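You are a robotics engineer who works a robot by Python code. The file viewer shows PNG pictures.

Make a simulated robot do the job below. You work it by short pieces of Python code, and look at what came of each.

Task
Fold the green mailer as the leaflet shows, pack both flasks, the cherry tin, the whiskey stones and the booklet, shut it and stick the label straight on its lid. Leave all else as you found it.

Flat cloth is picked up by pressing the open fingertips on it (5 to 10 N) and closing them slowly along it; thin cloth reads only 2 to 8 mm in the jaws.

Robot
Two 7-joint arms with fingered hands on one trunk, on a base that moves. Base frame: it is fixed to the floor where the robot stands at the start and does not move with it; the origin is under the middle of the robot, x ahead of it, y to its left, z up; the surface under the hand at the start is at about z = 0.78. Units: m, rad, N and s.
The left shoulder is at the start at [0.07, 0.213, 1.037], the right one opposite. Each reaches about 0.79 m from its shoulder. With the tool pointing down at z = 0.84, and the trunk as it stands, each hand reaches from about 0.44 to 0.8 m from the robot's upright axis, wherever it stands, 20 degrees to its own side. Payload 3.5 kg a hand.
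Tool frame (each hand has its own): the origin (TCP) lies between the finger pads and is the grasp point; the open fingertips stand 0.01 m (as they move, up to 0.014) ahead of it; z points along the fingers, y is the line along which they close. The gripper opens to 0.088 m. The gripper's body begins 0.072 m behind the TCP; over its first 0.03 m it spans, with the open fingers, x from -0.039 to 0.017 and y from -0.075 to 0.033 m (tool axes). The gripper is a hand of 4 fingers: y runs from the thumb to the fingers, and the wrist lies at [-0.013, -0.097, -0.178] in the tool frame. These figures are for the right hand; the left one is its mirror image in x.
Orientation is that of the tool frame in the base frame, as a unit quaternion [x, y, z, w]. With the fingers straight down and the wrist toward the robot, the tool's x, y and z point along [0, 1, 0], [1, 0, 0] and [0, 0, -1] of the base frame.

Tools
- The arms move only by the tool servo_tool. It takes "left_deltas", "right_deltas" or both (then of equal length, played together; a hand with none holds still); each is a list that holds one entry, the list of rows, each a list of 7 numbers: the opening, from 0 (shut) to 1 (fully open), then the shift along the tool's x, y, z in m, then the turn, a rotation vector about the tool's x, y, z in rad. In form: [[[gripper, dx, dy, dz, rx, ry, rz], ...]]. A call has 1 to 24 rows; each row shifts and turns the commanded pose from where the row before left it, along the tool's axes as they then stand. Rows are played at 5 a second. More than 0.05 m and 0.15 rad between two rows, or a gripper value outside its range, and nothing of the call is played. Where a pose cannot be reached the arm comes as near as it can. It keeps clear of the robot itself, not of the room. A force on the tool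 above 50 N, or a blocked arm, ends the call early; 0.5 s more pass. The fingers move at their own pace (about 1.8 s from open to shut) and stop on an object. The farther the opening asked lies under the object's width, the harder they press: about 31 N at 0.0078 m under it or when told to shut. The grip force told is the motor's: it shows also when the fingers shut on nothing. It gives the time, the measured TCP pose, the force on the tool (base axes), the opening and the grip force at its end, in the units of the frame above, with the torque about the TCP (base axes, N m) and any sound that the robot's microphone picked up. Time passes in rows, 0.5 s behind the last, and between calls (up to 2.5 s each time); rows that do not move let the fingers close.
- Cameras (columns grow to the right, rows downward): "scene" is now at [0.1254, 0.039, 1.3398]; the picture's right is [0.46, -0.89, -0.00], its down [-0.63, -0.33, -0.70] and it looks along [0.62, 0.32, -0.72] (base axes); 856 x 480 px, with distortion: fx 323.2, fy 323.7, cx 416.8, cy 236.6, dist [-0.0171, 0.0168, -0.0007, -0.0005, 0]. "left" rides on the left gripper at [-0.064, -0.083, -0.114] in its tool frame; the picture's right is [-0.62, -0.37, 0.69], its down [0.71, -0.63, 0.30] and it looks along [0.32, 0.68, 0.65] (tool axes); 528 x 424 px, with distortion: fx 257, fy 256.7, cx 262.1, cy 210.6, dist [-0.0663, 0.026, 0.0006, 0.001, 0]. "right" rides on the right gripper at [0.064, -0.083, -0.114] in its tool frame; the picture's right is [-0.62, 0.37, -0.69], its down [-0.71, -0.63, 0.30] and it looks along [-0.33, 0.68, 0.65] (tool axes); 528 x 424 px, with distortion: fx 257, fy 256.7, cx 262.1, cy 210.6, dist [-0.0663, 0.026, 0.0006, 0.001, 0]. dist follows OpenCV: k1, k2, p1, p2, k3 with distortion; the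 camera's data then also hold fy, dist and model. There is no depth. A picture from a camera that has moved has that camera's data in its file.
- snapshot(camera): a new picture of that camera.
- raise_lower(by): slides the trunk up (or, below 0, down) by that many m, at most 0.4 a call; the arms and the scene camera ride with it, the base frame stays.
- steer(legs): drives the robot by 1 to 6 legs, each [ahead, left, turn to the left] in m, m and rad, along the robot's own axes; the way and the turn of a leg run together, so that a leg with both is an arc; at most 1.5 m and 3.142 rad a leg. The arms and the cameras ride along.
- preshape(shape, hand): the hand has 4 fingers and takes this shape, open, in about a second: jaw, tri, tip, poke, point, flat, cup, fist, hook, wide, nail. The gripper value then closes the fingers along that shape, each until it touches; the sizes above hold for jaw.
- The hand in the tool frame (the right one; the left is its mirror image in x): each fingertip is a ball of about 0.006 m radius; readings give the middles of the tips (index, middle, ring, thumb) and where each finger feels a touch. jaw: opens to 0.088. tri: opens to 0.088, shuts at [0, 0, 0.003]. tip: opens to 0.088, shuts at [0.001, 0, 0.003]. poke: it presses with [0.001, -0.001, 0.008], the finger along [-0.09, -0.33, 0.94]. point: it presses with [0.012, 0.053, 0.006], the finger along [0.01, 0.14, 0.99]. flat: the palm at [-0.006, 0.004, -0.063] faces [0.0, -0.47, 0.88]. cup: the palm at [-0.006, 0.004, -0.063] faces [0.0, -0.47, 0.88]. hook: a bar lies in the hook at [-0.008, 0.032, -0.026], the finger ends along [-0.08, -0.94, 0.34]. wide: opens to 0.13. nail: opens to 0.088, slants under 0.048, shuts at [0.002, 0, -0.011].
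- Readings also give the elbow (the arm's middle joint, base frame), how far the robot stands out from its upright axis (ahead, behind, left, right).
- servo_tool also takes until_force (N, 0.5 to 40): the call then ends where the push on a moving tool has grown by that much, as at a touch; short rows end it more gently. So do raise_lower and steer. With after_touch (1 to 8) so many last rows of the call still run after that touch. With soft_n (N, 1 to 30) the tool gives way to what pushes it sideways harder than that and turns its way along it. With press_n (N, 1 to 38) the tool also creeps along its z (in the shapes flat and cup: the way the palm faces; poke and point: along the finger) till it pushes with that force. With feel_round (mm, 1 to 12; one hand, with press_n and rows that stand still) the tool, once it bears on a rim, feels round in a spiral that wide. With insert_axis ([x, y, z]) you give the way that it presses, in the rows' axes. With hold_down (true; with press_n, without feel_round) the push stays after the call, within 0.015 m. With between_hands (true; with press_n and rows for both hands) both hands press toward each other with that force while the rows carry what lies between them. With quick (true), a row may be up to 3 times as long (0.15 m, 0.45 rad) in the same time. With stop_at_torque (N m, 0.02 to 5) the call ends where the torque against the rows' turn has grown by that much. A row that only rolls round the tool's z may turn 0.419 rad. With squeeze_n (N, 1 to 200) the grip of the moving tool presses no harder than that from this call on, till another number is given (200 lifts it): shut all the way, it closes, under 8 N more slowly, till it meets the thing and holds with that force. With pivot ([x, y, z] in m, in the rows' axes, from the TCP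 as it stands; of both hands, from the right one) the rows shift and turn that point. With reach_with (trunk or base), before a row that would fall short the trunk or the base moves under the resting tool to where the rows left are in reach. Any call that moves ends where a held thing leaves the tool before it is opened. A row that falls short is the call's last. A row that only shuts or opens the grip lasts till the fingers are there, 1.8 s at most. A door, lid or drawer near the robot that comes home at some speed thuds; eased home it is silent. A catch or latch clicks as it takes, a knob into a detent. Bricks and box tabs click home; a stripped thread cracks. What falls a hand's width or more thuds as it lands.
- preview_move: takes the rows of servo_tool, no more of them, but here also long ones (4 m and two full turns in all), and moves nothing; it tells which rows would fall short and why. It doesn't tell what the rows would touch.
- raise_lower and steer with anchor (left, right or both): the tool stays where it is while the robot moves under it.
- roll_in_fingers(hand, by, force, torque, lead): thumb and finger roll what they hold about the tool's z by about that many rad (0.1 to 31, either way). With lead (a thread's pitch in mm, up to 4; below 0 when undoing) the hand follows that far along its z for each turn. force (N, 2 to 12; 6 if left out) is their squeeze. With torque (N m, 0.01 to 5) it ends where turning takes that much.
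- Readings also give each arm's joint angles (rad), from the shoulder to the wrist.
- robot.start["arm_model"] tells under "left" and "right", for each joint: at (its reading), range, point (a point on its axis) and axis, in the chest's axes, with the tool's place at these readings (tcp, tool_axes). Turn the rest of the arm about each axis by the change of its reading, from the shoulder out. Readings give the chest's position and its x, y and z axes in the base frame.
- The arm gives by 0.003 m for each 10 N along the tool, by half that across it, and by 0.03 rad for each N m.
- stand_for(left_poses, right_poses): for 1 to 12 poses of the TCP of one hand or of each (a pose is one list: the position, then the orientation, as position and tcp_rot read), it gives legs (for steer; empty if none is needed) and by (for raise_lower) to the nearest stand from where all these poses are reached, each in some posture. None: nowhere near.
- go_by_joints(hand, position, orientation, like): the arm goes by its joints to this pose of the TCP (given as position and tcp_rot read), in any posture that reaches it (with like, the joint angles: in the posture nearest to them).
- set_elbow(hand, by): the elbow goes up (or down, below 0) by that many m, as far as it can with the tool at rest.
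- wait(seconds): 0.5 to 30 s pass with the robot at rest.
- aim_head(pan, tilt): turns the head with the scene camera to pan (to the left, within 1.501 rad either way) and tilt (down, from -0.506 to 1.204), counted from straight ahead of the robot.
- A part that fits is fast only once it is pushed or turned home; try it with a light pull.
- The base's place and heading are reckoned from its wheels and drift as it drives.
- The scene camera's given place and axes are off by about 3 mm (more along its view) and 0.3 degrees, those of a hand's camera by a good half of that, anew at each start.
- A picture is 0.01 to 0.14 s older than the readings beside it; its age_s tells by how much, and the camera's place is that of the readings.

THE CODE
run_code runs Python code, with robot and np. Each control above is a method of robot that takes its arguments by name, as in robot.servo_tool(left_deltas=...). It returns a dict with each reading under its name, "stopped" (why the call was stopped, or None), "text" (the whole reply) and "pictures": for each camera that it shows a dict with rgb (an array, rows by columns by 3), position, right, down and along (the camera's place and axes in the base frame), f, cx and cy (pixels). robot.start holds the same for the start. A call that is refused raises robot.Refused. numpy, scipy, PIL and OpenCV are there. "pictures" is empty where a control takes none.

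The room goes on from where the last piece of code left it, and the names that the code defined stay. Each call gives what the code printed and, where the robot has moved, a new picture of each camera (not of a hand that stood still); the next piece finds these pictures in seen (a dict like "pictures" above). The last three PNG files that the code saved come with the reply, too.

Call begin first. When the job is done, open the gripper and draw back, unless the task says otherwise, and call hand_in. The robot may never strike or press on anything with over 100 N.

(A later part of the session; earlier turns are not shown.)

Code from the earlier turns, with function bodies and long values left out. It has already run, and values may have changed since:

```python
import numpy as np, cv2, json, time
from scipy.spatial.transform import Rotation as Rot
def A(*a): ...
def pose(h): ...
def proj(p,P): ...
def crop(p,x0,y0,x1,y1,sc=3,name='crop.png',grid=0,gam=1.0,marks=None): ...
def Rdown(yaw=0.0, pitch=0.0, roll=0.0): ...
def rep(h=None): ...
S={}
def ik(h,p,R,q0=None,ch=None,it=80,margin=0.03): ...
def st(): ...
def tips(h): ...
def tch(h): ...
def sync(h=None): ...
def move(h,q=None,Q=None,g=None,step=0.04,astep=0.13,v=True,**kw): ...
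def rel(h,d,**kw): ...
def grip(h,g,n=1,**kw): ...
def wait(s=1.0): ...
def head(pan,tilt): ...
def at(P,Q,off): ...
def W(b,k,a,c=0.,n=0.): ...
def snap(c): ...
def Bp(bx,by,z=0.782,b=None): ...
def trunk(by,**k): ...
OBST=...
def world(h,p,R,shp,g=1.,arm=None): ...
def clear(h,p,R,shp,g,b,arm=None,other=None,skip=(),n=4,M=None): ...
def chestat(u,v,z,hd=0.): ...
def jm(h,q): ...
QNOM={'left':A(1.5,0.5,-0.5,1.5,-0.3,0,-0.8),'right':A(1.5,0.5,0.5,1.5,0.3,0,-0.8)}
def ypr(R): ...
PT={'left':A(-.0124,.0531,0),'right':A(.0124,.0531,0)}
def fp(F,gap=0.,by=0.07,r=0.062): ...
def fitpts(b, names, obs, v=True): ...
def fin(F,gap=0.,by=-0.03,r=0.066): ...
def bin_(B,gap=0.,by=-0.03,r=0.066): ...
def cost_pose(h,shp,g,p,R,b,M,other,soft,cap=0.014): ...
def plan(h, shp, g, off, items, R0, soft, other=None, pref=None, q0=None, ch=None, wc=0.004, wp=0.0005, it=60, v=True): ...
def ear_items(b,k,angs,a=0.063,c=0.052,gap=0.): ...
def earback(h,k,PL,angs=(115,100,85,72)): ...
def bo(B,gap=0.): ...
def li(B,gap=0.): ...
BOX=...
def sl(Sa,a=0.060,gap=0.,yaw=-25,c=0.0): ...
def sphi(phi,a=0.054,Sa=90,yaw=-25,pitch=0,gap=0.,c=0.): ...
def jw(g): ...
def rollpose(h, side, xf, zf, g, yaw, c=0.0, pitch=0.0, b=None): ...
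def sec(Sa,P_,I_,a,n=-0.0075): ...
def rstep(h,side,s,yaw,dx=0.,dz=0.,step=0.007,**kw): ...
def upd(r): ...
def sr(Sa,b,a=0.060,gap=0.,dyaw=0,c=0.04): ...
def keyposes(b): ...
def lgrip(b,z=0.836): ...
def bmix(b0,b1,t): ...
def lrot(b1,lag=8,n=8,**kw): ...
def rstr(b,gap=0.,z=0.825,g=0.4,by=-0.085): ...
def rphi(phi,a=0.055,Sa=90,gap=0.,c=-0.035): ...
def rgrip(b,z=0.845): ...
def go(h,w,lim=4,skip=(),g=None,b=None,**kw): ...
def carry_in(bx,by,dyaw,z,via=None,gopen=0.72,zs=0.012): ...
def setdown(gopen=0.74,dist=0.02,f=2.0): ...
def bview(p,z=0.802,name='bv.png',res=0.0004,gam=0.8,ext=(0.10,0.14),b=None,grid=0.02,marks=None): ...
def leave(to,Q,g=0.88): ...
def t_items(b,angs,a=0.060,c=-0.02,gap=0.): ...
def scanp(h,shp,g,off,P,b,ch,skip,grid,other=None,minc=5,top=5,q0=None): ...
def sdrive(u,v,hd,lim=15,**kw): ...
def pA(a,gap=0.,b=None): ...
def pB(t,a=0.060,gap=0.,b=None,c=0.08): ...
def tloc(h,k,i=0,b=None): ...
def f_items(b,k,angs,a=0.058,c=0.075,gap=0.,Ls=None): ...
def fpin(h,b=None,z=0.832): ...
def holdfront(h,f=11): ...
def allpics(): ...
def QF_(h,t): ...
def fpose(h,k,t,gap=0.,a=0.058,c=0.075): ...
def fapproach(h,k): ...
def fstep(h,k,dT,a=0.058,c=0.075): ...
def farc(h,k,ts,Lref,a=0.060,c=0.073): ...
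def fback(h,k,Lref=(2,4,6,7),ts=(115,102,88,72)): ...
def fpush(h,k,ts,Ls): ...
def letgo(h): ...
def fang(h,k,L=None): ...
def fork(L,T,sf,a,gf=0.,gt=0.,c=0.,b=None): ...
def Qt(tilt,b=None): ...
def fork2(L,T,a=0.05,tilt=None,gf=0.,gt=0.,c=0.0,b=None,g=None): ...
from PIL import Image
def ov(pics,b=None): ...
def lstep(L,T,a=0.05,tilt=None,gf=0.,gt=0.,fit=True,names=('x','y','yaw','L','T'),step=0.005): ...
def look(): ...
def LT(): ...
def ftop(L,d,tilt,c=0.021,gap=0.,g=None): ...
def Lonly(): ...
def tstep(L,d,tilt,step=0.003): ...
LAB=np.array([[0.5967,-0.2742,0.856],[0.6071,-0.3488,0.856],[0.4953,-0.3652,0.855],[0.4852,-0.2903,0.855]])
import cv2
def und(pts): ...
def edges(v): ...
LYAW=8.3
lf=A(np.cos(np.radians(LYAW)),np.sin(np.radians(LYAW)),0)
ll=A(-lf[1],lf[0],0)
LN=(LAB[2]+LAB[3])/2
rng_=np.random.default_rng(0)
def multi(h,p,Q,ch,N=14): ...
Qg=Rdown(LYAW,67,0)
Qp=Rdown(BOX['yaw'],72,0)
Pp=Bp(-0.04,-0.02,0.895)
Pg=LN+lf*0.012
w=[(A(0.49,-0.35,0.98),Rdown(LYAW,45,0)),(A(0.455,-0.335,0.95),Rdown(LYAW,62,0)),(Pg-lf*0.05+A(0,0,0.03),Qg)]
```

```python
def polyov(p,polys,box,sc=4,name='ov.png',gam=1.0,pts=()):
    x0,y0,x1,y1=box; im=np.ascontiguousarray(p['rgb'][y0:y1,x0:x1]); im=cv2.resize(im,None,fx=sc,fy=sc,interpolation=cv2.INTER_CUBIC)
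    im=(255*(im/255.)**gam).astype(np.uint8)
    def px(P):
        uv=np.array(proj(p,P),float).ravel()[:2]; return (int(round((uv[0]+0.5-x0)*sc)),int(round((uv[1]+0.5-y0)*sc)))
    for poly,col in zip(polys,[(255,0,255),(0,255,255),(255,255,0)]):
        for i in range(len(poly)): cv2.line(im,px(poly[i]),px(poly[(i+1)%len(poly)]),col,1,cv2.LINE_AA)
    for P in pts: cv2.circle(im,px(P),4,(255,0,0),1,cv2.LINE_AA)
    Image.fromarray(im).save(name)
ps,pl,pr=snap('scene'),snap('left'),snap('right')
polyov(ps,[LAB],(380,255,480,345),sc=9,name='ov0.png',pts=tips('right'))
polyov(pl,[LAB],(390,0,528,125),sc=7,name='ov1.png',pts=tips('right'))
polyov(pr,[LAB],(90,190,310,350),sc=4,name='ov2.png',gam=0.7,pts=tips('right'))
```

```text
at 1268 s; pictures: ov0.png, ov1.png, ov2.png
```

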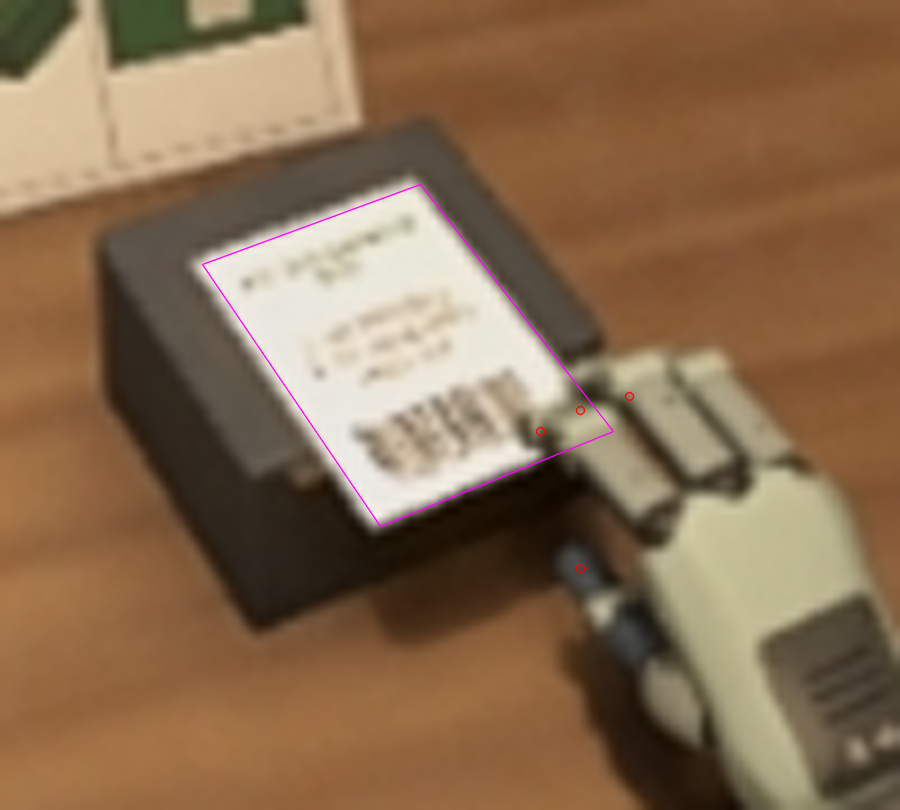

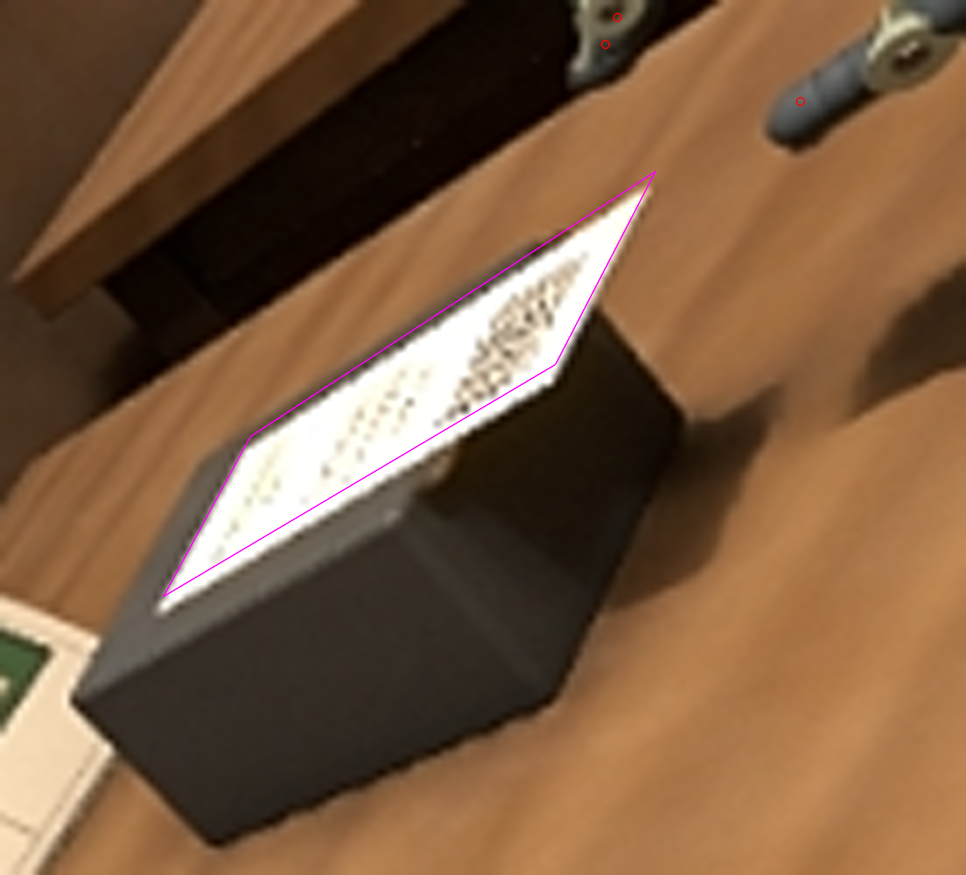

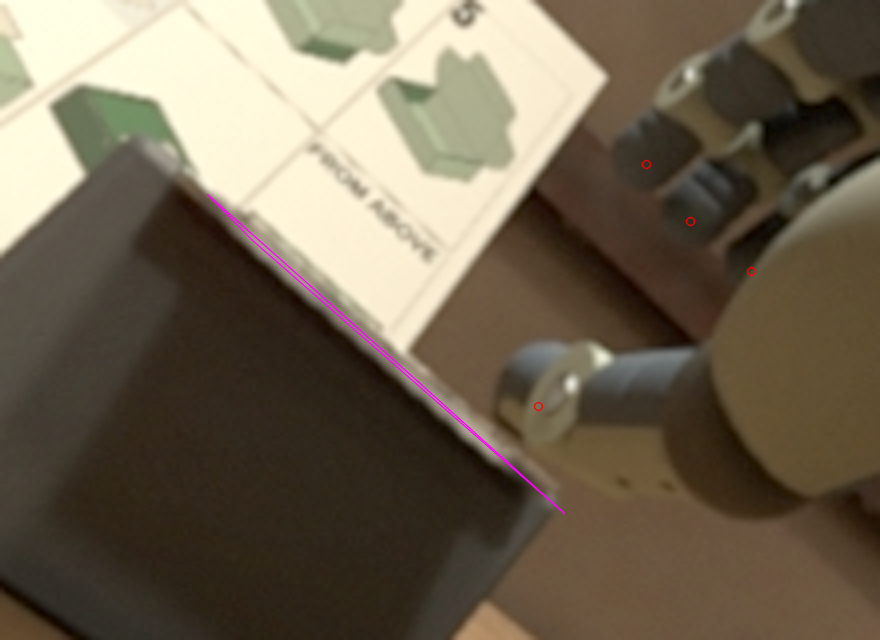

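```python
Pg=at(LN+lf*0.0145+ll*0.003,Qg,(0,0,0.003))
sync('right')
go('right',[(Pg-lf*0.04,Qg)],step=0.01,lim=8,g=0.35); print(S['right_joint angles'],S['right_elbow'])
go('right',[(Pg,Qg)],step=0.008,lim=2,g=0.35,until_force=3); wait(0.5)
ps,pl,pr=snap('scene'),snap('left'),snap('right'); print(np.round(tips('right'),4),tch('right'),S['right_joint angles'])
polyov(pl,[LAB],(420,0,528,100),sc=8,name='ov1.png',pts=tips('right'))
polyov(pr,[LAB],(130,130,350,350),sc=4,name='ov2.png',gam=0.6,pts=tips('right'))
```

```text
check right [(23.1, 'table', 'cam'), (39.5, 'disp', 'M3'), (245.1, 'leaflet', 'M3')] ik 0.000 [ 0.93  0.68  0.95  1.13 -1.43  0.39 -1.78]
right at [ 0.4612 -0.3289  0.8573] err [-0.7 -0.   0.8] 0.1 deg F [-0.2  0.  -0.3] w 0.0291  
[0.913, 0.709, 1.007, 1.18, -1.41, 0.349, -1.817] [ 0.1137 -0.4577  1.0147]
check right [(13.0, 'disp', 'T3'), (17.9, 'table', 'wrist'), (209.0, 'leaflet', 'M3')] ik 0.000 [ 0.92  0.61  1.06  0.97 -1.29  0.34 -1.68]
right at [ 0.5003 -0.3241  0.857 ] err [-1.1 -1.   0.5] 0.3 deg F [-0.4  0.1  0.3] w 0.0291  
[[ 0.5099 -0.3179  0.8762]
 [ 0.5136 -0.331   0.8757]
 [ 0.513  -0.3451  0.8767]
 [ 0.4942 -0.3251  0.8358]] None [0.888, 0.632, 1.14, 1.0, -1.267, 0.291, -1.721]
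at 1271 s; pictures: scene, right, ov1.png, ov2.png
```

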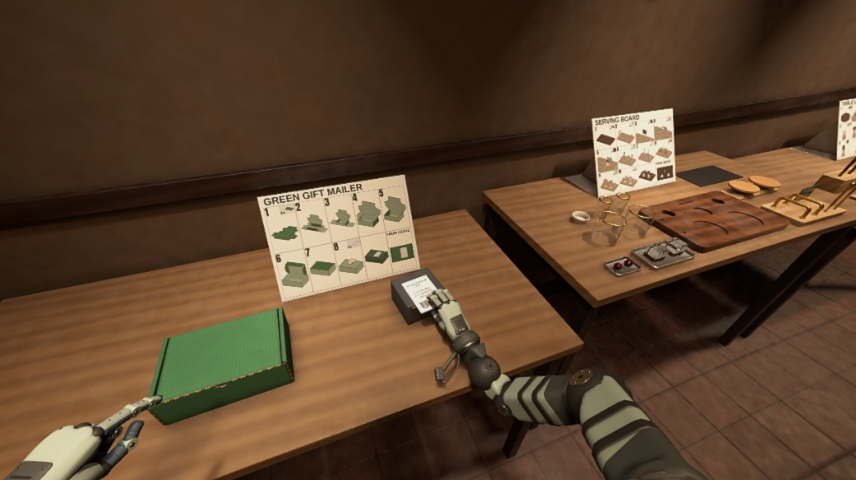

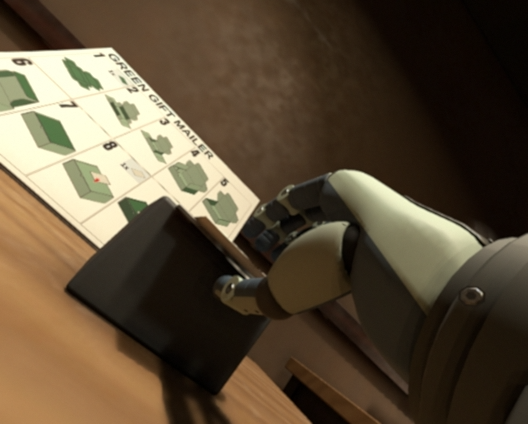

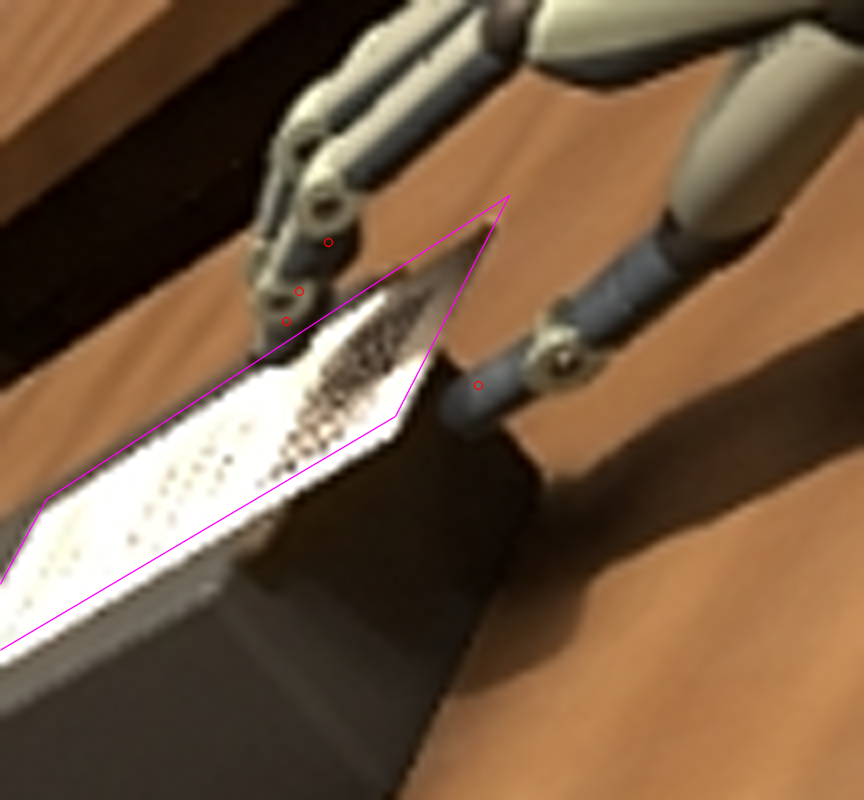

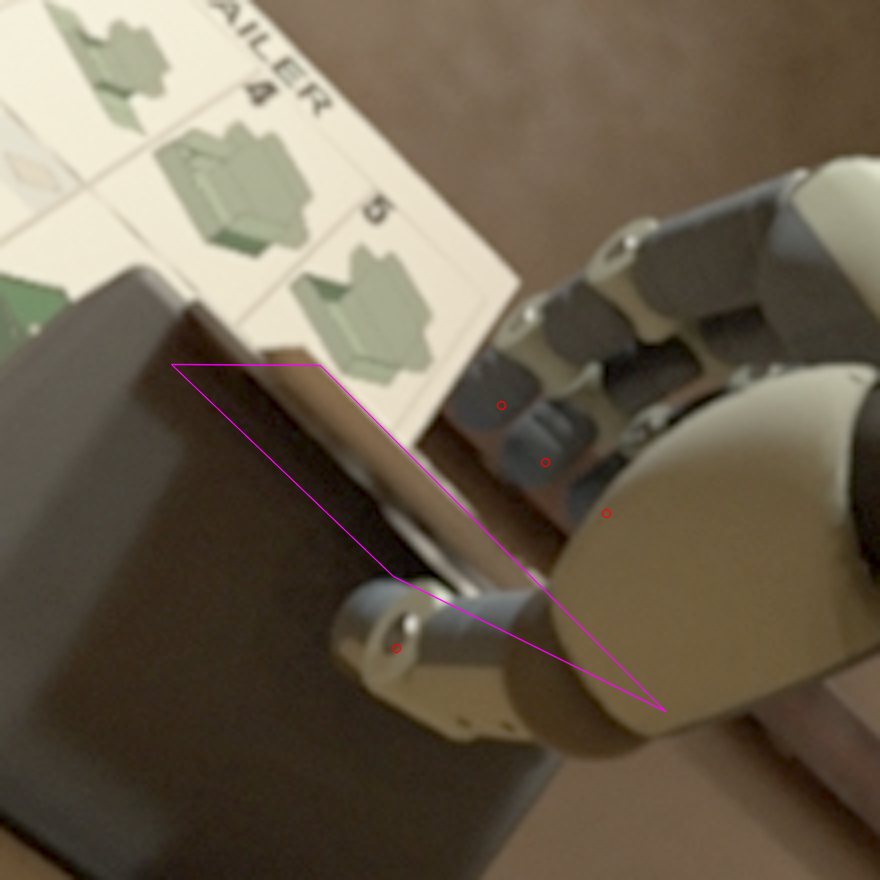

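```python
move('right',Pg+lf*0.002+ll*0.002,Qg,step=0.002,v=False)
grip('right',0.12,n=2); print(tch('right'),S['right_contact_force'])
grip('right',0.0,n=3,squeeze_n=12); rep('right'); print(tch('right'),np.round(tips('right'),4))
ps,pl,pr=snap('scene'),snap('left'),snap('right')
polyov(pl,[LAB],(420,0,528,100),sc=8,name='ov1.png',pts=tips('right'))
polyov(pr,[LAB],(130,130,350,350),sc=4,name='ov2.png',gam=0.6,pts=tips('right'))
```

```text
None [ 0.2849  0.3448 -0.5   ]
right p [ 0.5025 -0.3219  0.8573] q [0.5431 0.6309 0.4188 0.3629] F [0.2399 0.1499 1.9   ] M [-0.0143 -0.1507  0.01  ] w 0.0001 gf 12.0 jaw
{'I': array([ 0.505 , -0.3181,  0.8542]), 'M': array([ 0.5106, -0.3317,  0.8549]), 'R': array([ 0.5064, -0.344 ,  0.8554]), 'T': array([ 0.4964, -0.323 ,  0.8546])} [[ 0.5052 -0.3181  0.8578]
 [ 0.5084 -0.331   0.8593]
 [ 0.5073 -0.344   0.8592]
 [ 0.5026 -0.3219  0.849 ]]
at 1275 s; pictures: scene, right, ov1.png, ov2.png
```

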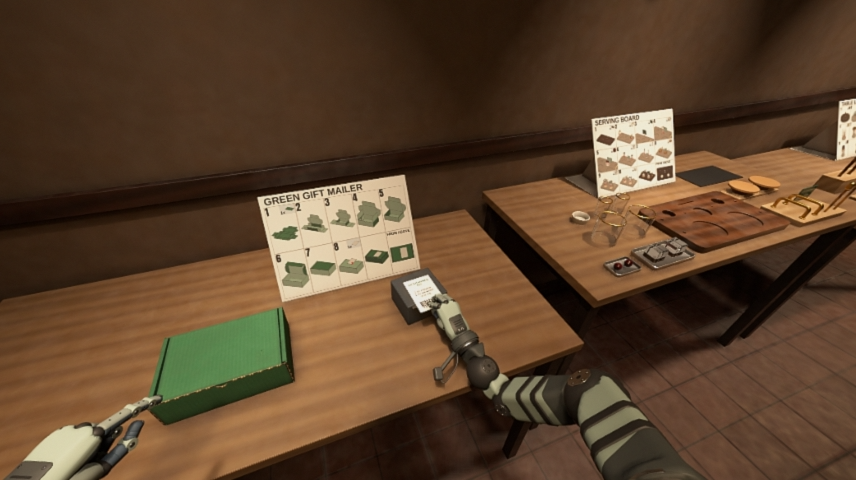

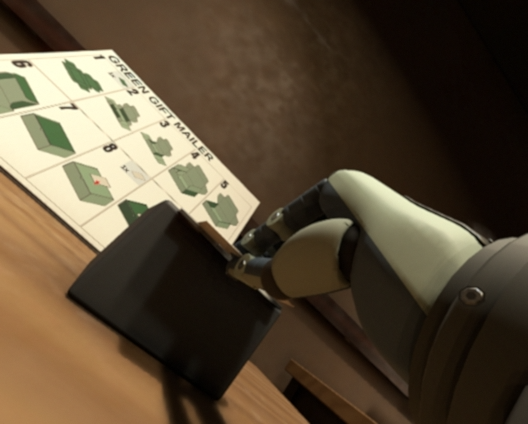

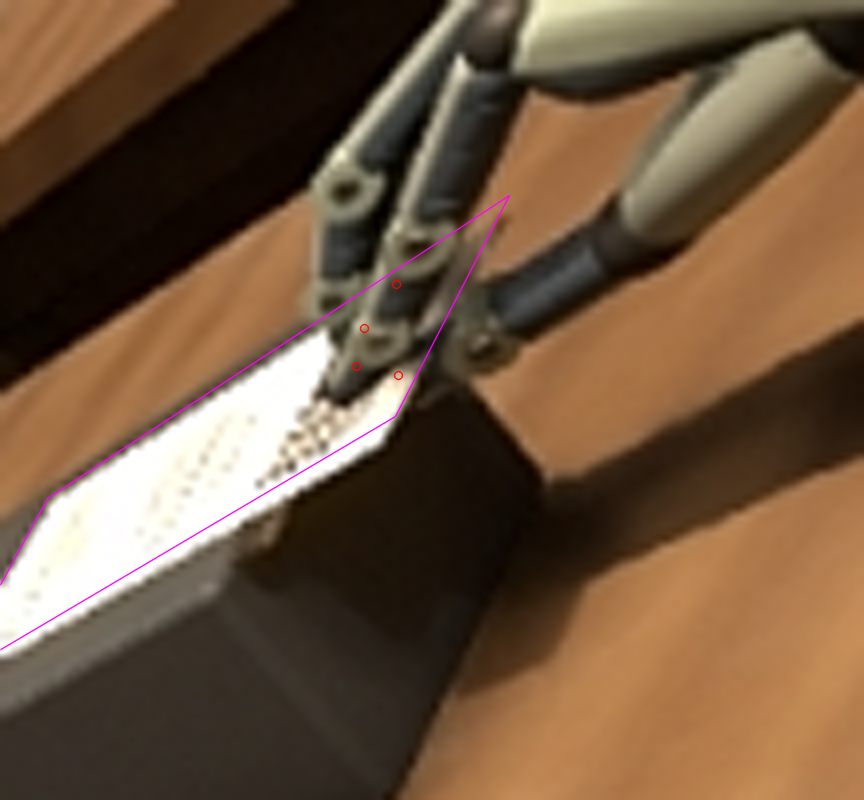

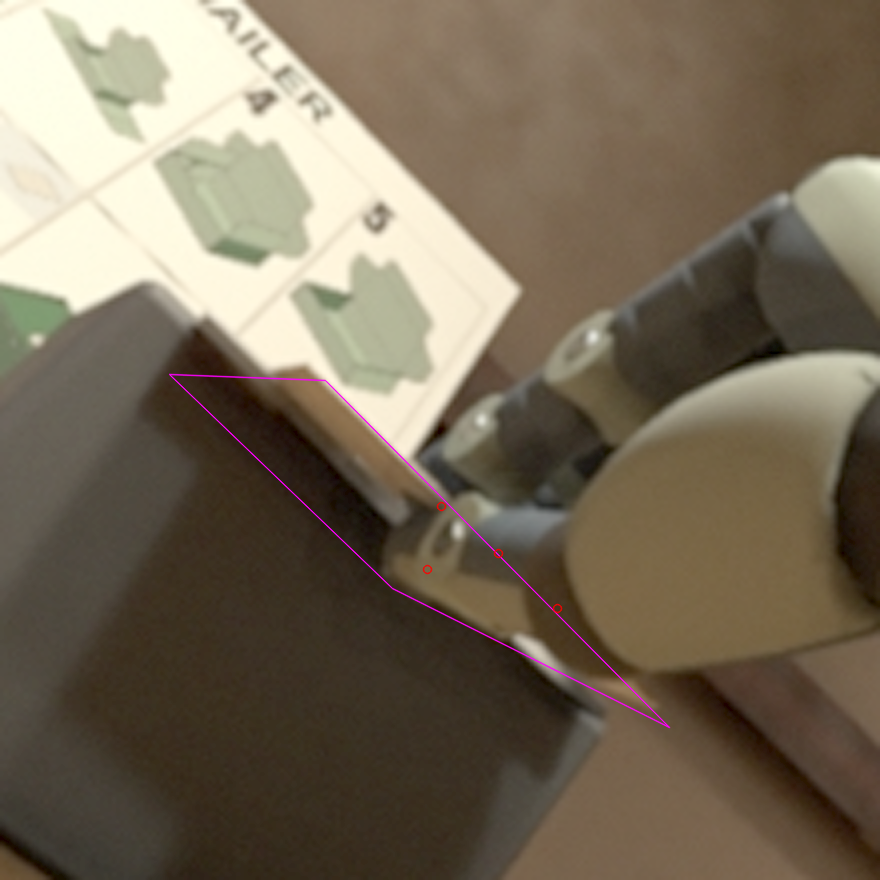

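```python
for dz in(0.008,0.012,0.02,0.02):
    r=rel('right',-lf*dz*0.15+A(0,0,dz),step=0.003); print(tch('right'),S['right_contact_force'])
    if np.linalg.norm(S['right_contact_force'])>6: break
ps,pl,pr=snap('scene'),snap('left'),snap('right')
crop(ps,370,230,490,350,sc=7,name='c0.png'); crop(pl,400,0,528,120,sc=7,name='c1.png')
```

```text
right at [ 0.5008 -0.3217  0.8646] err [-1.1 -0.7  0.1] 0.4 deg F [ 0.4 -0.1  0.9] w 0.0001 T {'I': [0.503, -0.3171, 0.8621], 'M': [0.5053, -0.3311, 0.8606], 'R': [0.5051, -0.3445, 0.8611], 'T': [0.4976, -0.3221, 0.8619]} 
{'I': array([ 0.503 , -0.3171,  0.8621]), 'M': array([ 0.5053, -0.3311,  0.8606]), 'R': array([ 0.5051, -0.3445,  0.8611]), 'T': array([ 0.4976, -0.3221,  0.8619])} [ 0.3897 -0.09    0.9   ]
right at [ 0.4995 -0.3219  0.8764] err [-0.7 -0.6 -0.1] 0.2 deg F [ 0.3 -0.2 -0.1] w 0.0001 T {'I': [0.5022, -0.3158, 0.873], 'M': [0.5036, -0.3313, 0.873], 'R': [0.503, -0.3446, 0.8735], 'T': [0.5003, -0.321, 0.873]} 
{'I': array([ 0.5022, -0.3158,  0.873 ]), 'M': array([ 0.5036, -0.3313,  0.873 ]), 'R': array([ 0.503 , -0.3446,  0.8735]), 'T': array([ 0.5003, -0.321 ,  0.873 ])} [ 0.2698 -0.1649 -0.1   ]
right at [ 0.4967 -0.3216  0.8978] err [-0.5  0.1  1.3] 0.2 deg F [ 0.1 -0.1 -0.5] w 0.0001 T {'I': [0.4979, -0.317, 0.8959], 'M': [0.5001, -0.3295, 0.8951], 'R': [0.4997, -0.3439, 0.895], 'T': [0.4976, -0.3214, 0.8954]} 
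{'I': array([ 0.4979, -0.317 ,  0.8959]), 'M': array([ 0.5001, -0.3295,  0.8951]), 'R': array([ 0.4997, -0.3439,  0.895 ]), 'T': array([ 0.4976, -0.3214,  0.8954])} [ 0.0749 -0.1199 -0.5   ]
right at [ 0.4937 -0.3222  0.918 ] err [-0.5 -0.1  1.5] 0.2 deg F [-0.5  0.1 -0.3] w 0.0001 T {'I': [0.4956, -0.3165, 0.916], 'M': [0.4969, -0.3308, 0.9147], 'R': [0.4952, -0.346, 0.9145], 'T': [0.4944, -0.3218, 0.9146]} 
{'I': array([ 0.4956, -0.3165,  0.916 ]), 'M': array([ 0.4969, -0.3308,  0.9147]), 'R': array([ 0.4952, -0.346 ,  0.9145]), 'T': array([ 0.4944, -0.3218,  0.9146])} [-0.4872  0.1125 -0.3   ]
at 1281 s; pictures: scene, right, c0.png, c1.png
```

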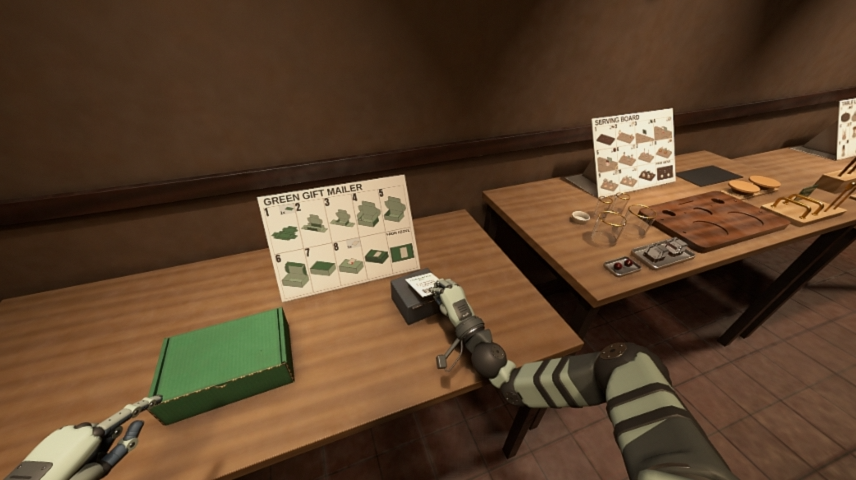

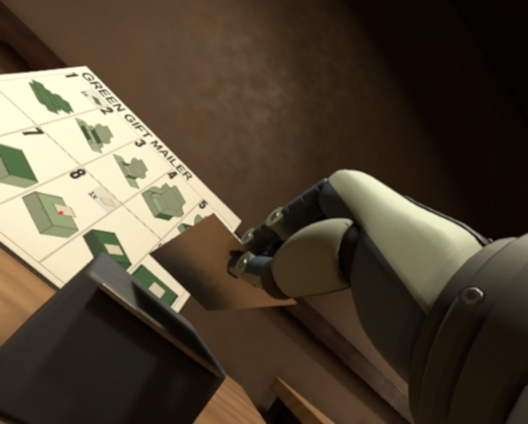

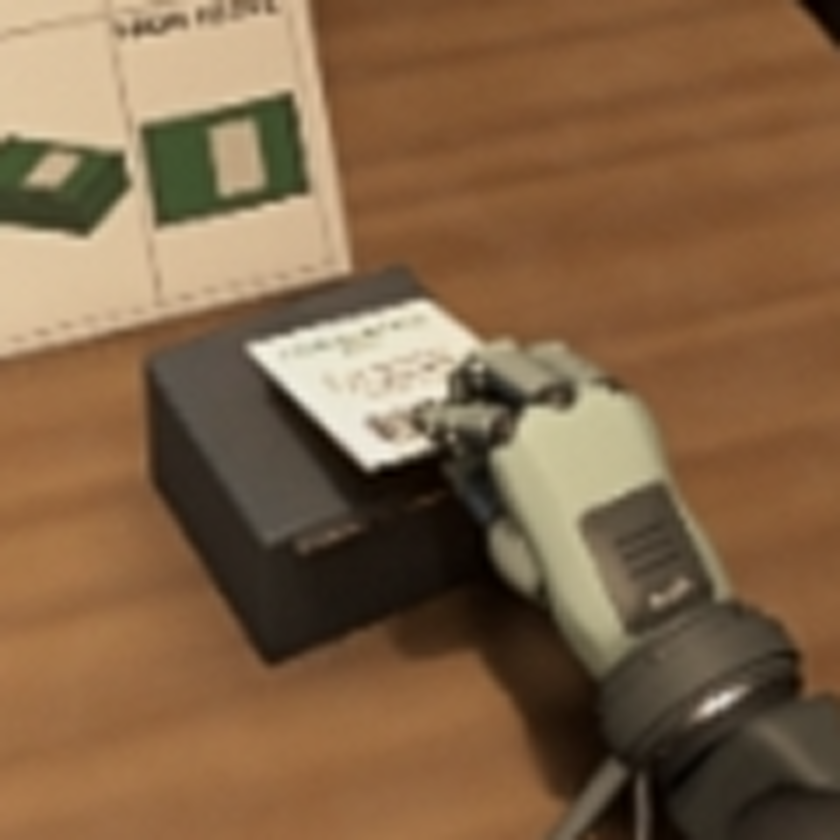

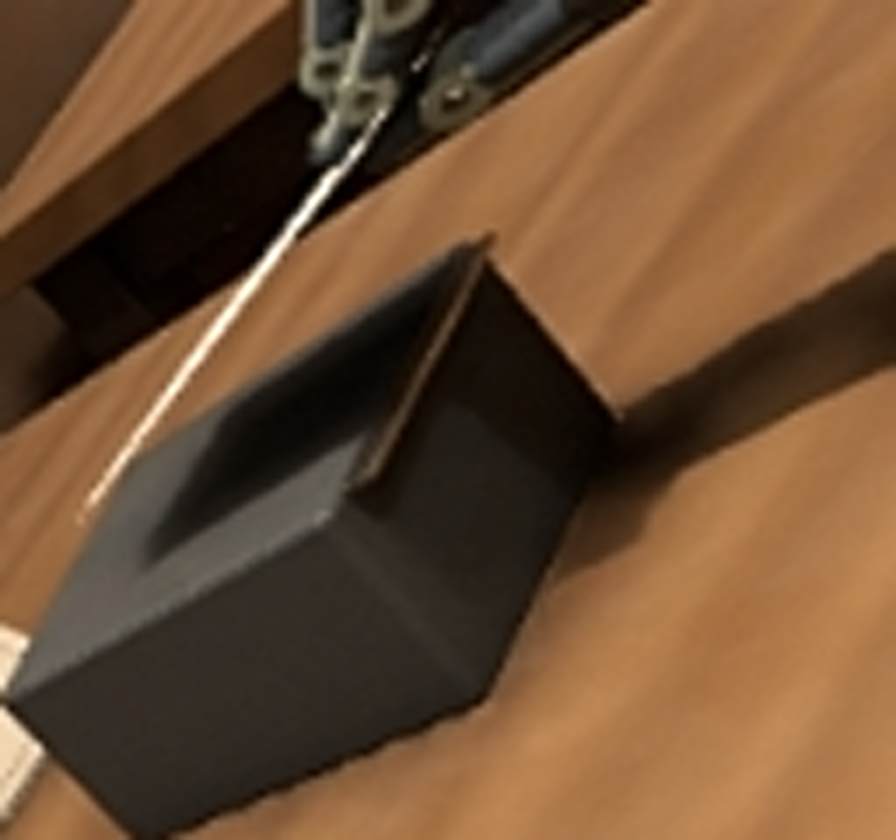

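```python
move('right',A(0.48,-0.30,0.955),Rdown(4,68,0),step=0.015); wait(0.6)
ps,pl,pr=snap('scene'),snap('left'),snap('right'); PH=pose('right'); print(S['right_joint angles'])
crop(pr,130,190,330,340,sc=5,name='c1.png',grid=10,gam=0.6); crop(ps,380,235,470,325,sc=10,name='c0.png',grid=10)
```

```text
right at [ 0.4796 -0.3005  0.9556] err [-0.4 -0.5  0.6] 0.4 deg F [ 0.8 -0.2  0.5] w 0.0001 T {'I': [0.4834, -0.2954, 0.9532], 'M': [0.4835, -0.3085, 0.9521], 'R': [0.4793, -0.3231, 0.9514], 'T': [0.4805, -0.3002, 0.9528]} 
[1.072, 0.824, 1.15, 1.597, -1.311, 0.463, -2.128]
at 1283 s; pictures: scene, right, c1.png, c0.png
```

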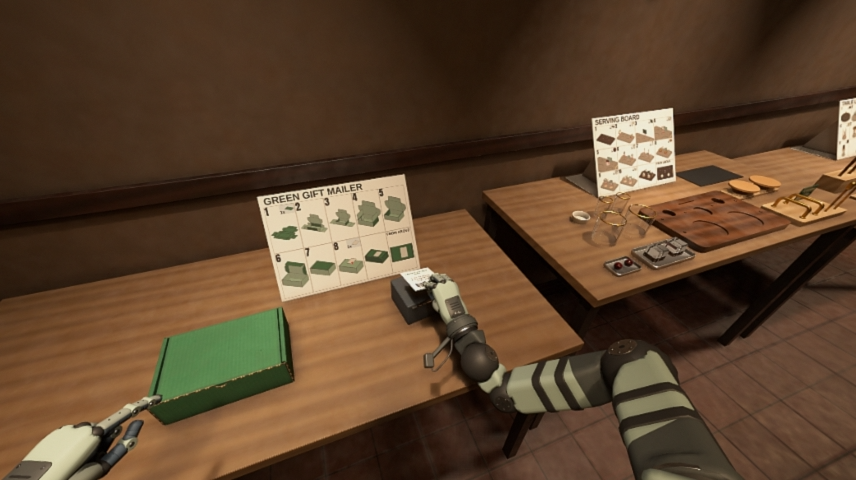

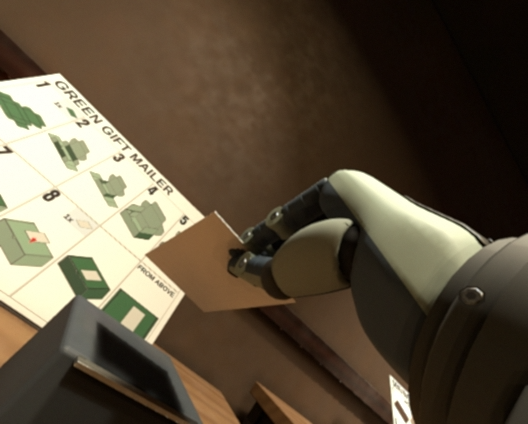

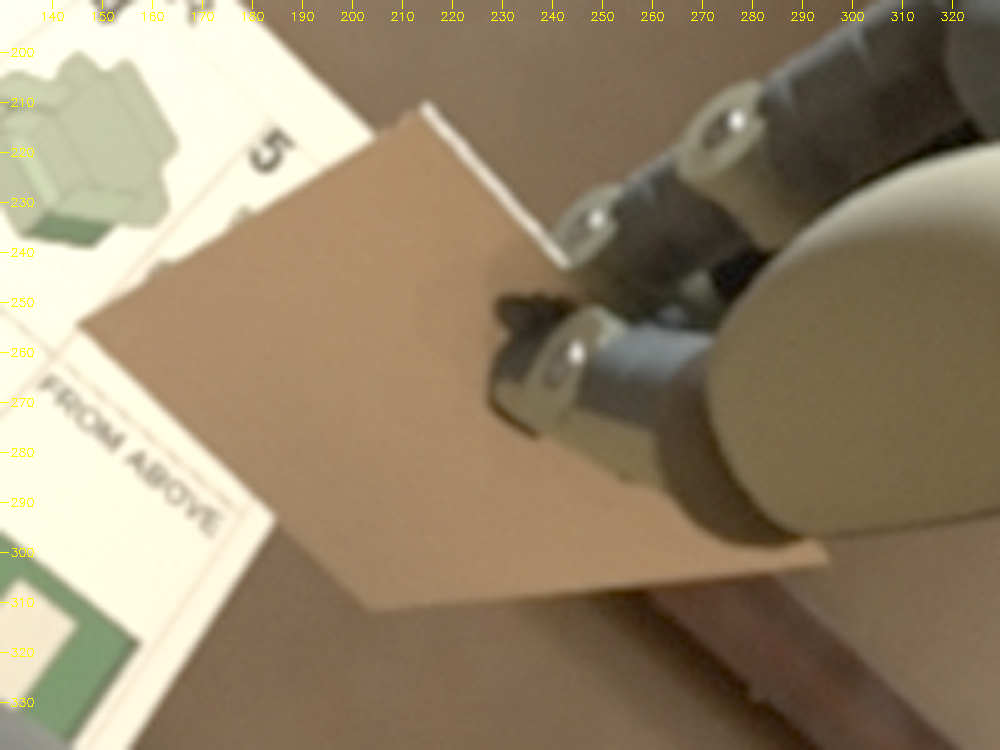

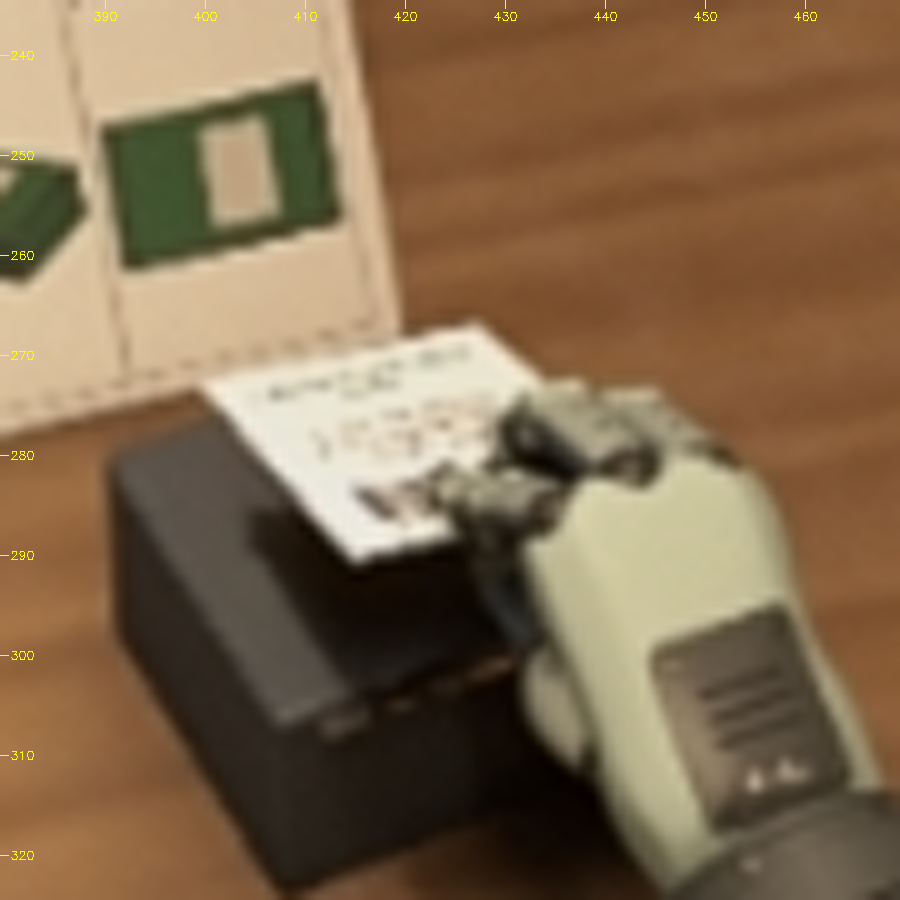

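```python
from scipy.optimize import least_squares
LLn,LWd=0.113,0.0755
LC4=np.array([[LLn/2,LWd/2,0],[LLn/2,-LWd/2,0],[-LLn/2,-LWd/2,0],[-LLn/2,LWd/2,0]])
def labpts(x,z=0.): return (LC4+A(0,0,z))@Rot.from_euler('ZYX',x[3:],degrees=True).as_matrix().T+x[:3]
def fitlab(obs,x0,free=range(6),w=None):
    free=list(free); x0=np.array(x0,float)
    def res(y):
        x=x0.copy(); x[free]=y; out=[]
        for p,i,u,v,z in obs: out+=list(np.array(proj(p,labpts(x,z)[i]),float).ravel()[:2]-A(u-0.5,v-0.5))
        return out
    r=least_squares(res,x0[free],x_scale=np.array([1e-3]*3+[1]*3)[free]); x=x0.copy(); x[free]=r.x
    print('label',np.round(x[:3],4),'ypr',np.round(x[3:],1),'res',np.round(r.fun,1)); return x
def inhand(x,PH):
    p,Q=PH; R=Rot.from_euler('ZYX',x[3:],degrees=True).as_matrix(); return Q.T@(x[:3]-p),Q.T@R
def fromhand(ih,PH):
    p,Q=PH; return np.r_[p+Q@ih[0],Rot.from_matrix(Q@ih[1]).as_euler('ZYX',degrees=True)]
oR=[(pr,0,145.2,254.4,0),(pr,1,203.6,312,0),(pr,2,295.6,302.4,0),(pr,3,213.8,212,0)]
oS=[(ps,0,399.3,272.6,0.001),(ps,1,427.5,266.4,0.001),(ps,3,414.7,291,0.001)]
x0=[0.52,-0.30,0.94,4,22,0]
x1=fitlab(oR,x0); x2=fitlab(oR+oS,x0); print(np.round(labpts(x2),4)); IH=inhand(x2,PH); print(np.round(IH[0],4))
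wait(4); pr2=snap('right'); polyov(pr2,[labpts(x2)],(130,190,330,340),sc=5,name='c1.png',gam=0.6)
```

```text
label [ 0.5244 -0.3023  0.9396] ypr [ 1.9 21.   3.6] res [-0.4  0.   0.6 -0.  -0.4  0.1  0.2 -0.1]
label [ 0.5229 -0.3018  0.9394] ypr [ 1.9 20.7  3.3] res [-1.  -0.2  0.6 -0.2  0.3  0.5 -0.3 -0.3  0.6 -0.4 -0.1  0.1  0.3 -1.4]
[[ 0.5753 -0.2623  0.9215]
 [ 0.5762 -0.3377  0.9173]
 [ 0.4706 -0.3412  0.9574]
 [ 0.4696 -0.2658  0.9615]]
[-0.0044  0.0015  0.0458]
at 1287 s; pictures: scene, c1.png
```

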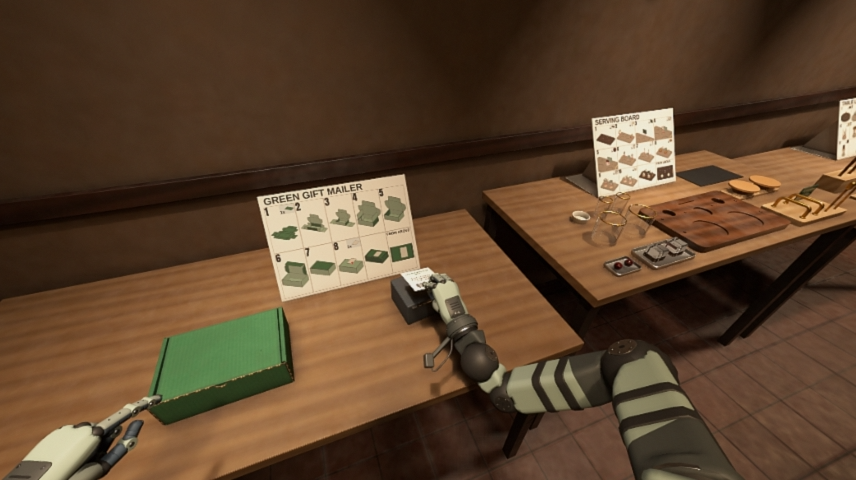

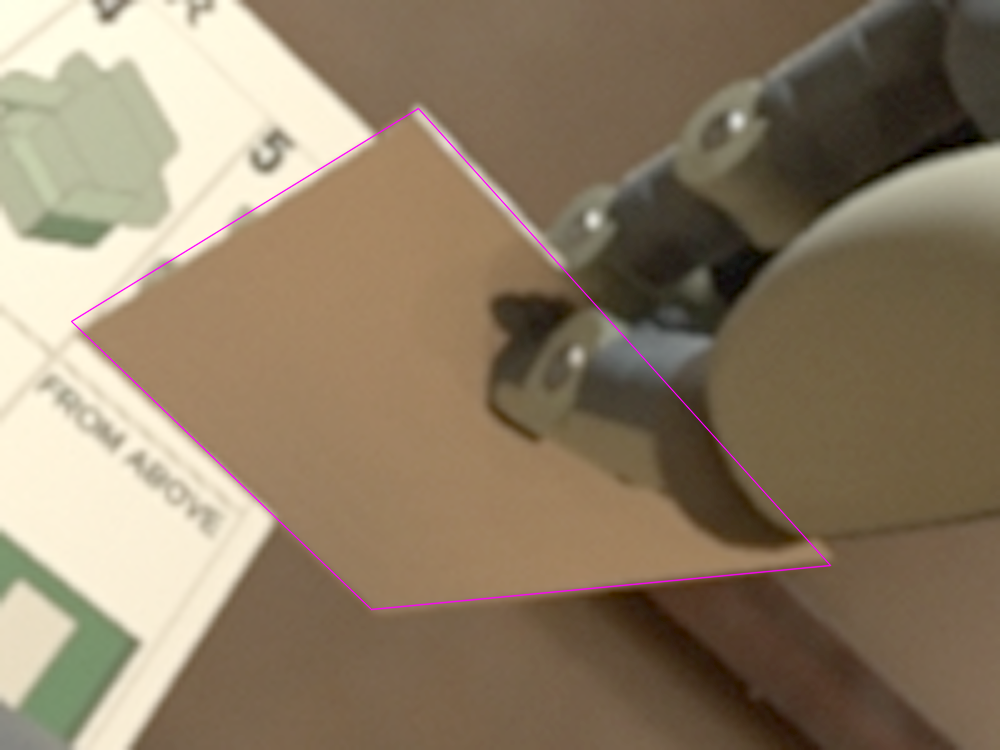

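```python
def lidz(bx): 
    b=dict(BOX); return W(b,'L',0.0832-bx,0,-0.0012)[2]
def labtarget(th,dz=0.,dx=0.,dy=0.,dyaw=0.):
    R=Rot.from_euler('ZYX',[BOX['yaw']+dyaw,th,0],degrees=True).as_matrix()
    far=Bp(LLn/2+dx,-0.0197+dy,lidz(LLn/2)+dz); c=far-R[:,0]*LLn/2
    Q=R@IH[1].T; return c-Q@IH[0],Q
for th_ in(10,13,16,20):
    p,Q=labtarget(th_); print(th_,np.round(p,3),ypr(Q),clear('right',p,Q,'jaw',0.0,BOX,n=3),clear('right',p,Q,'jaw',0.15,BOX,n=1))
p,Q=labtarget(17); Pl=Bp(LLn/2-0.012,-0.0197,0.873)
qr=np.array(S['right_joint angles']); ql=np.array([1.7,0.9,0.7,1.5,-0.4,-0.6,-1.7])
for (u,v,z,hd) in[(u,v,z,hd) for u in(-0.14,-0.10,-0.06) for v in(0.21,) for z in(1.174,1.12) for hd in(0,-0.15,-0.3)]:
    ch=chestat(u,v,z,hd); q,e,an,arm=ik('right',p,Q,qr,ch,it=80); oth=world('right',p,Q,'jaw',0.0,arm); best=(-1,)
    for yw in(-30,-45,-60):
        for pit in(25,40):
            Ql=Rdown(yw,pit,0); pl_=at(Pl,Ql,PT['left']); q2,e2,a2,arm2=ik('left',pl_,Ql,ql,ch,it=40)
            if e2+.1*a2<0.002 and jm('left',q2)[0]>best[0]: best=(jm('left',q2)[0],yw,pit)
    print((u,v,z,hd),round(e+.1*an,3),jm('right',q),np.round(q,2),'left',best)
```

```text
10 [0.486 0.136 0.879] [ 22.  78. -17.] [(-4.3, 'F', 'T2'), (-2.1, 'L', 'T2'), (-2.1, 'T', 'T2')] [(-6.4, 'L', 'T2')]
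13 [0.487 0.136 0.884] [ 18.  75. -13.] [(2.1, 'F', 'T1'), (4.9, 'L', 'T2'), (4.9, 'T', 'T2')] [(-0.3, 'F', 'T2')]
16 [0.489 0.136 0.889] [ 16.  72. -10.] [(8.3, 'F', 'T1'), (11.9, 'L', 'T2'), (12.0, 'T', 'T2')] [(6.4, 'L', 'T2')]
20 [0.491 0.136 0.896] [13. 68. -8.] [(17.6, 'F', 'T1'), (20.7, 'L', 'T2'), (20.9, 'T', 'T1')] [(14.8, 'L', 'T2')]
(-0.14, 0.21, 1.174, 0) 0.0 (0.09, 5) [ 0.87  0.27  1.21  1.05 -1.38  0.45 -2.21] left (0.55, -30, 25)
(-0.14, 0.21, 1.174, -0.15) 0.0 (0.22, 5) [ 0.87  0.08  1.22  0.86 -1.25  0.38 -2.1 ] left (0.8, -45, 25)
(-0.14, 0.21, 1.174, -0.3) 0.0 (0.24, 2) [ 0.83 -0.16  1.23  0.58 -1.12  0.24 -1.98] left (1.04, -45, 25)
(-0.14, 0.21, 1.12, 0) 0.0 (0.08, 5) [ 0.98  0.37  1.21  1.32 -1.39  0.53 -2.36] left (0.63, -30, 40)
(-0.14, 0.21, 1.12, -0.15) 0.0 (0.22, 5) [ 0.99  0.18  1.22  1.16 -1.25  0.48 -2.25] left (0.88, -45, 40)
(-0.14, 0.21, 1.12, -0.3) 0.0 (0.35, 5) [ 0.98 -0.01  1.23  0.97 -1.12  0.4  -2.14] left (1.09, -45, 25)
(-0.1, 0.21, 1.174, 0) 0.0 (0.05, 5) [ 0.75  0.35  1.35  1.28 -1.42  0.33 -2.43] left (0.66, -45, 40)
(-0.1, 0.21, 1.174, -0.15) 0.0 (0.1, 5) [ 0.85  0.16  1.19  1.09 -1.37  0.4  -2.28] left (0.89, -45, 40)
(-0.1, 0.21, 1.174, -0.3) 0.0 (0.22, 5) [ 0.84 -0.02  1.19  0.91 -1.24  0.33 -2.17] left (1.08, -60, 25)
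(-0.1, 0.21, 1.12, 0) 0.0 (0.05, 5) [ 0.84  0.43  1.37  1.53 -1.41  0.4  -2.58] left (0.73, -45, 40)
(-0.1, 0.21, 1.12, -0.15) 0.0 (0.09, 5) [ 0.96  0.24  1.2   1.36 -1.38  0.48 -2.42] left (0.96, -45, 40)
(-0.1, 0.21, 1.12, -0.3) 0.0 (0.22, 5) [ 0.97  0.07  1.2   1.2  -1.24  0.44 -2.31] left (1.13, -60, 25)
(-0.06, 0.21, 1.174, 0) 0.0 (0.03, 5) [ 0.62  0.4   1.46  1.46 -1.43  0.21 -2.61] left (0.75, -45, 40)
(-0.06, 0.21, 1.174, -0.15) 0.0 (0.08, 5) [ 0.72  0.24  1.33  1.32 -1.38  0.26 -2.5 ] left (0.95, -45, 25)
(-0.06, 0.21, 1.174, -0.3) 0.0 (0.13, 5) [ 0.81  0.07  1.18  1.14 -1.34  0.32 -2.35] left (1.03, -60, 25)
(-0.06, 0.21, 1.12, 0) 0.0 (0.04, 5) [ 0.7   0.47  1.47  1.7  -1.43  0.3  -2.76] left (0.81, -45, 40)
(-0.06, 0.21, 1.12, -0.15) 0.0 (0.1, 5) [ 0.8   0.32  1.36  1.56 -1.36  0.34 -2.65] left (0.98, -60, 40)
(-0.06, 0.21, 1.12, -0.3) 0.0 (0.14, 5) [ 0.91  0.14  1.21  1.4  -1.33  0.41 -2.5 ] left (0.93, -60, 40)
at 1287 s; pictures: none, as the robot has not moved
```

```python
go('left',[(A(0.42,0.17,1.05),Rdown(-25,35,0))],step=0.03)
rel('right',[0,0,0.04],step=0.015)
trunk(-0.045)
sdrive(-0.125,0.205,-0.25)
head(0.1,0.65); st()
pics=allpics()
```

```text
check left [(206.4, 'F', 'I3'), (209.4, 'L', 'I3'), (209.4, 'T', 'I3')] ik 0.000 [ 2.38  1.2   0.51  2.07 -0.02  0.25 -1.38]
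left at [0.4211 0.1715 1.048 ] err [ 1.1  1.5 -2. ] 0.2 deg F [-0.2 -0.3  0.9] w 0.0  
right at [ 0.4801 -0.2994  0.9956] err [0.1 0.6 0.6] 0.4 deg F [-0.3  1.1 -0.5] w 0.0001 T {'I': [0.4817, -0.2928, 0.9933], 'M': [0.4826, -0.3083, 0.9929], 'R': [0.4805, -0.3225, 0.9928], 'T': [0.4812, -0.3012, 0.9924]} 
drive clearance (np.float64(88.9), 'right', 'disp', 'T3')
left p [0.4732 0.2937 1.004 ] q [0.8627 0.407  0.1281 0.2713] F [-0.4497  0.7196 -0.2   ] M [-0.0172  0.0142  0.02  ] w 0.0 gf 0.0 point
right p [ 0.4132 -0.177   0.9504] q [0.6366 0.529  0.3581 0.4321] F [-0.0749  0.1199  0.7   ] M [-0.0097  0.0022  0.02  ] w 0.0001 gf 11.6 jaw
base [-0.1288  0.1967 -0.2509] chest [-0.1232  0.1983  1.1301] out [0.629, 0.265, 0.56, 0.499] elb [0.1533 0.628  1.1971] [ 0.0106 -0.2759  1.0353]
qL [2.375, 1.222, 0.524, 2.079, -0.007, 0.255, -1.391] qR [1.15, 0.888, 1.173, 1.733, -1.262, 0.51, -2.19]
left p [0.4731 0.2938 1.004 ] q [0.8627 0.407  0.1281 0.2713] F [0.5472 0.5921 0.1   ] M [-0.0412 -0.0007  0.02  ] w 0.0 gf 0.0 point
right p [ 0.4131 -0.1769  0.9505] q [0.6366 0.529  0.3581 0.4321] F [ 0.8245  0.0149 -0.6   ] M [ 0.0225 -0.036  -0.02  ] w 0.0001 gf 11.8 jaw
base [-0.1288  0.1967 -0.2509] chest [-0.1233  0.1986  1.1301] out [0.629, 0.265, 0.561, 0.499] elb [0.1533 0.628  1.1971] [ 0.0106 -0.2759  1.0353]
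qL [2.375, 1.222, 0.524, 2.079, -0.007, 0.255, -1.391] qR [1.15, 0.888, 1.173, 1.733, -1.262, 0.51, -2.19]
at 1298 s; pictures: scene, right, left
```

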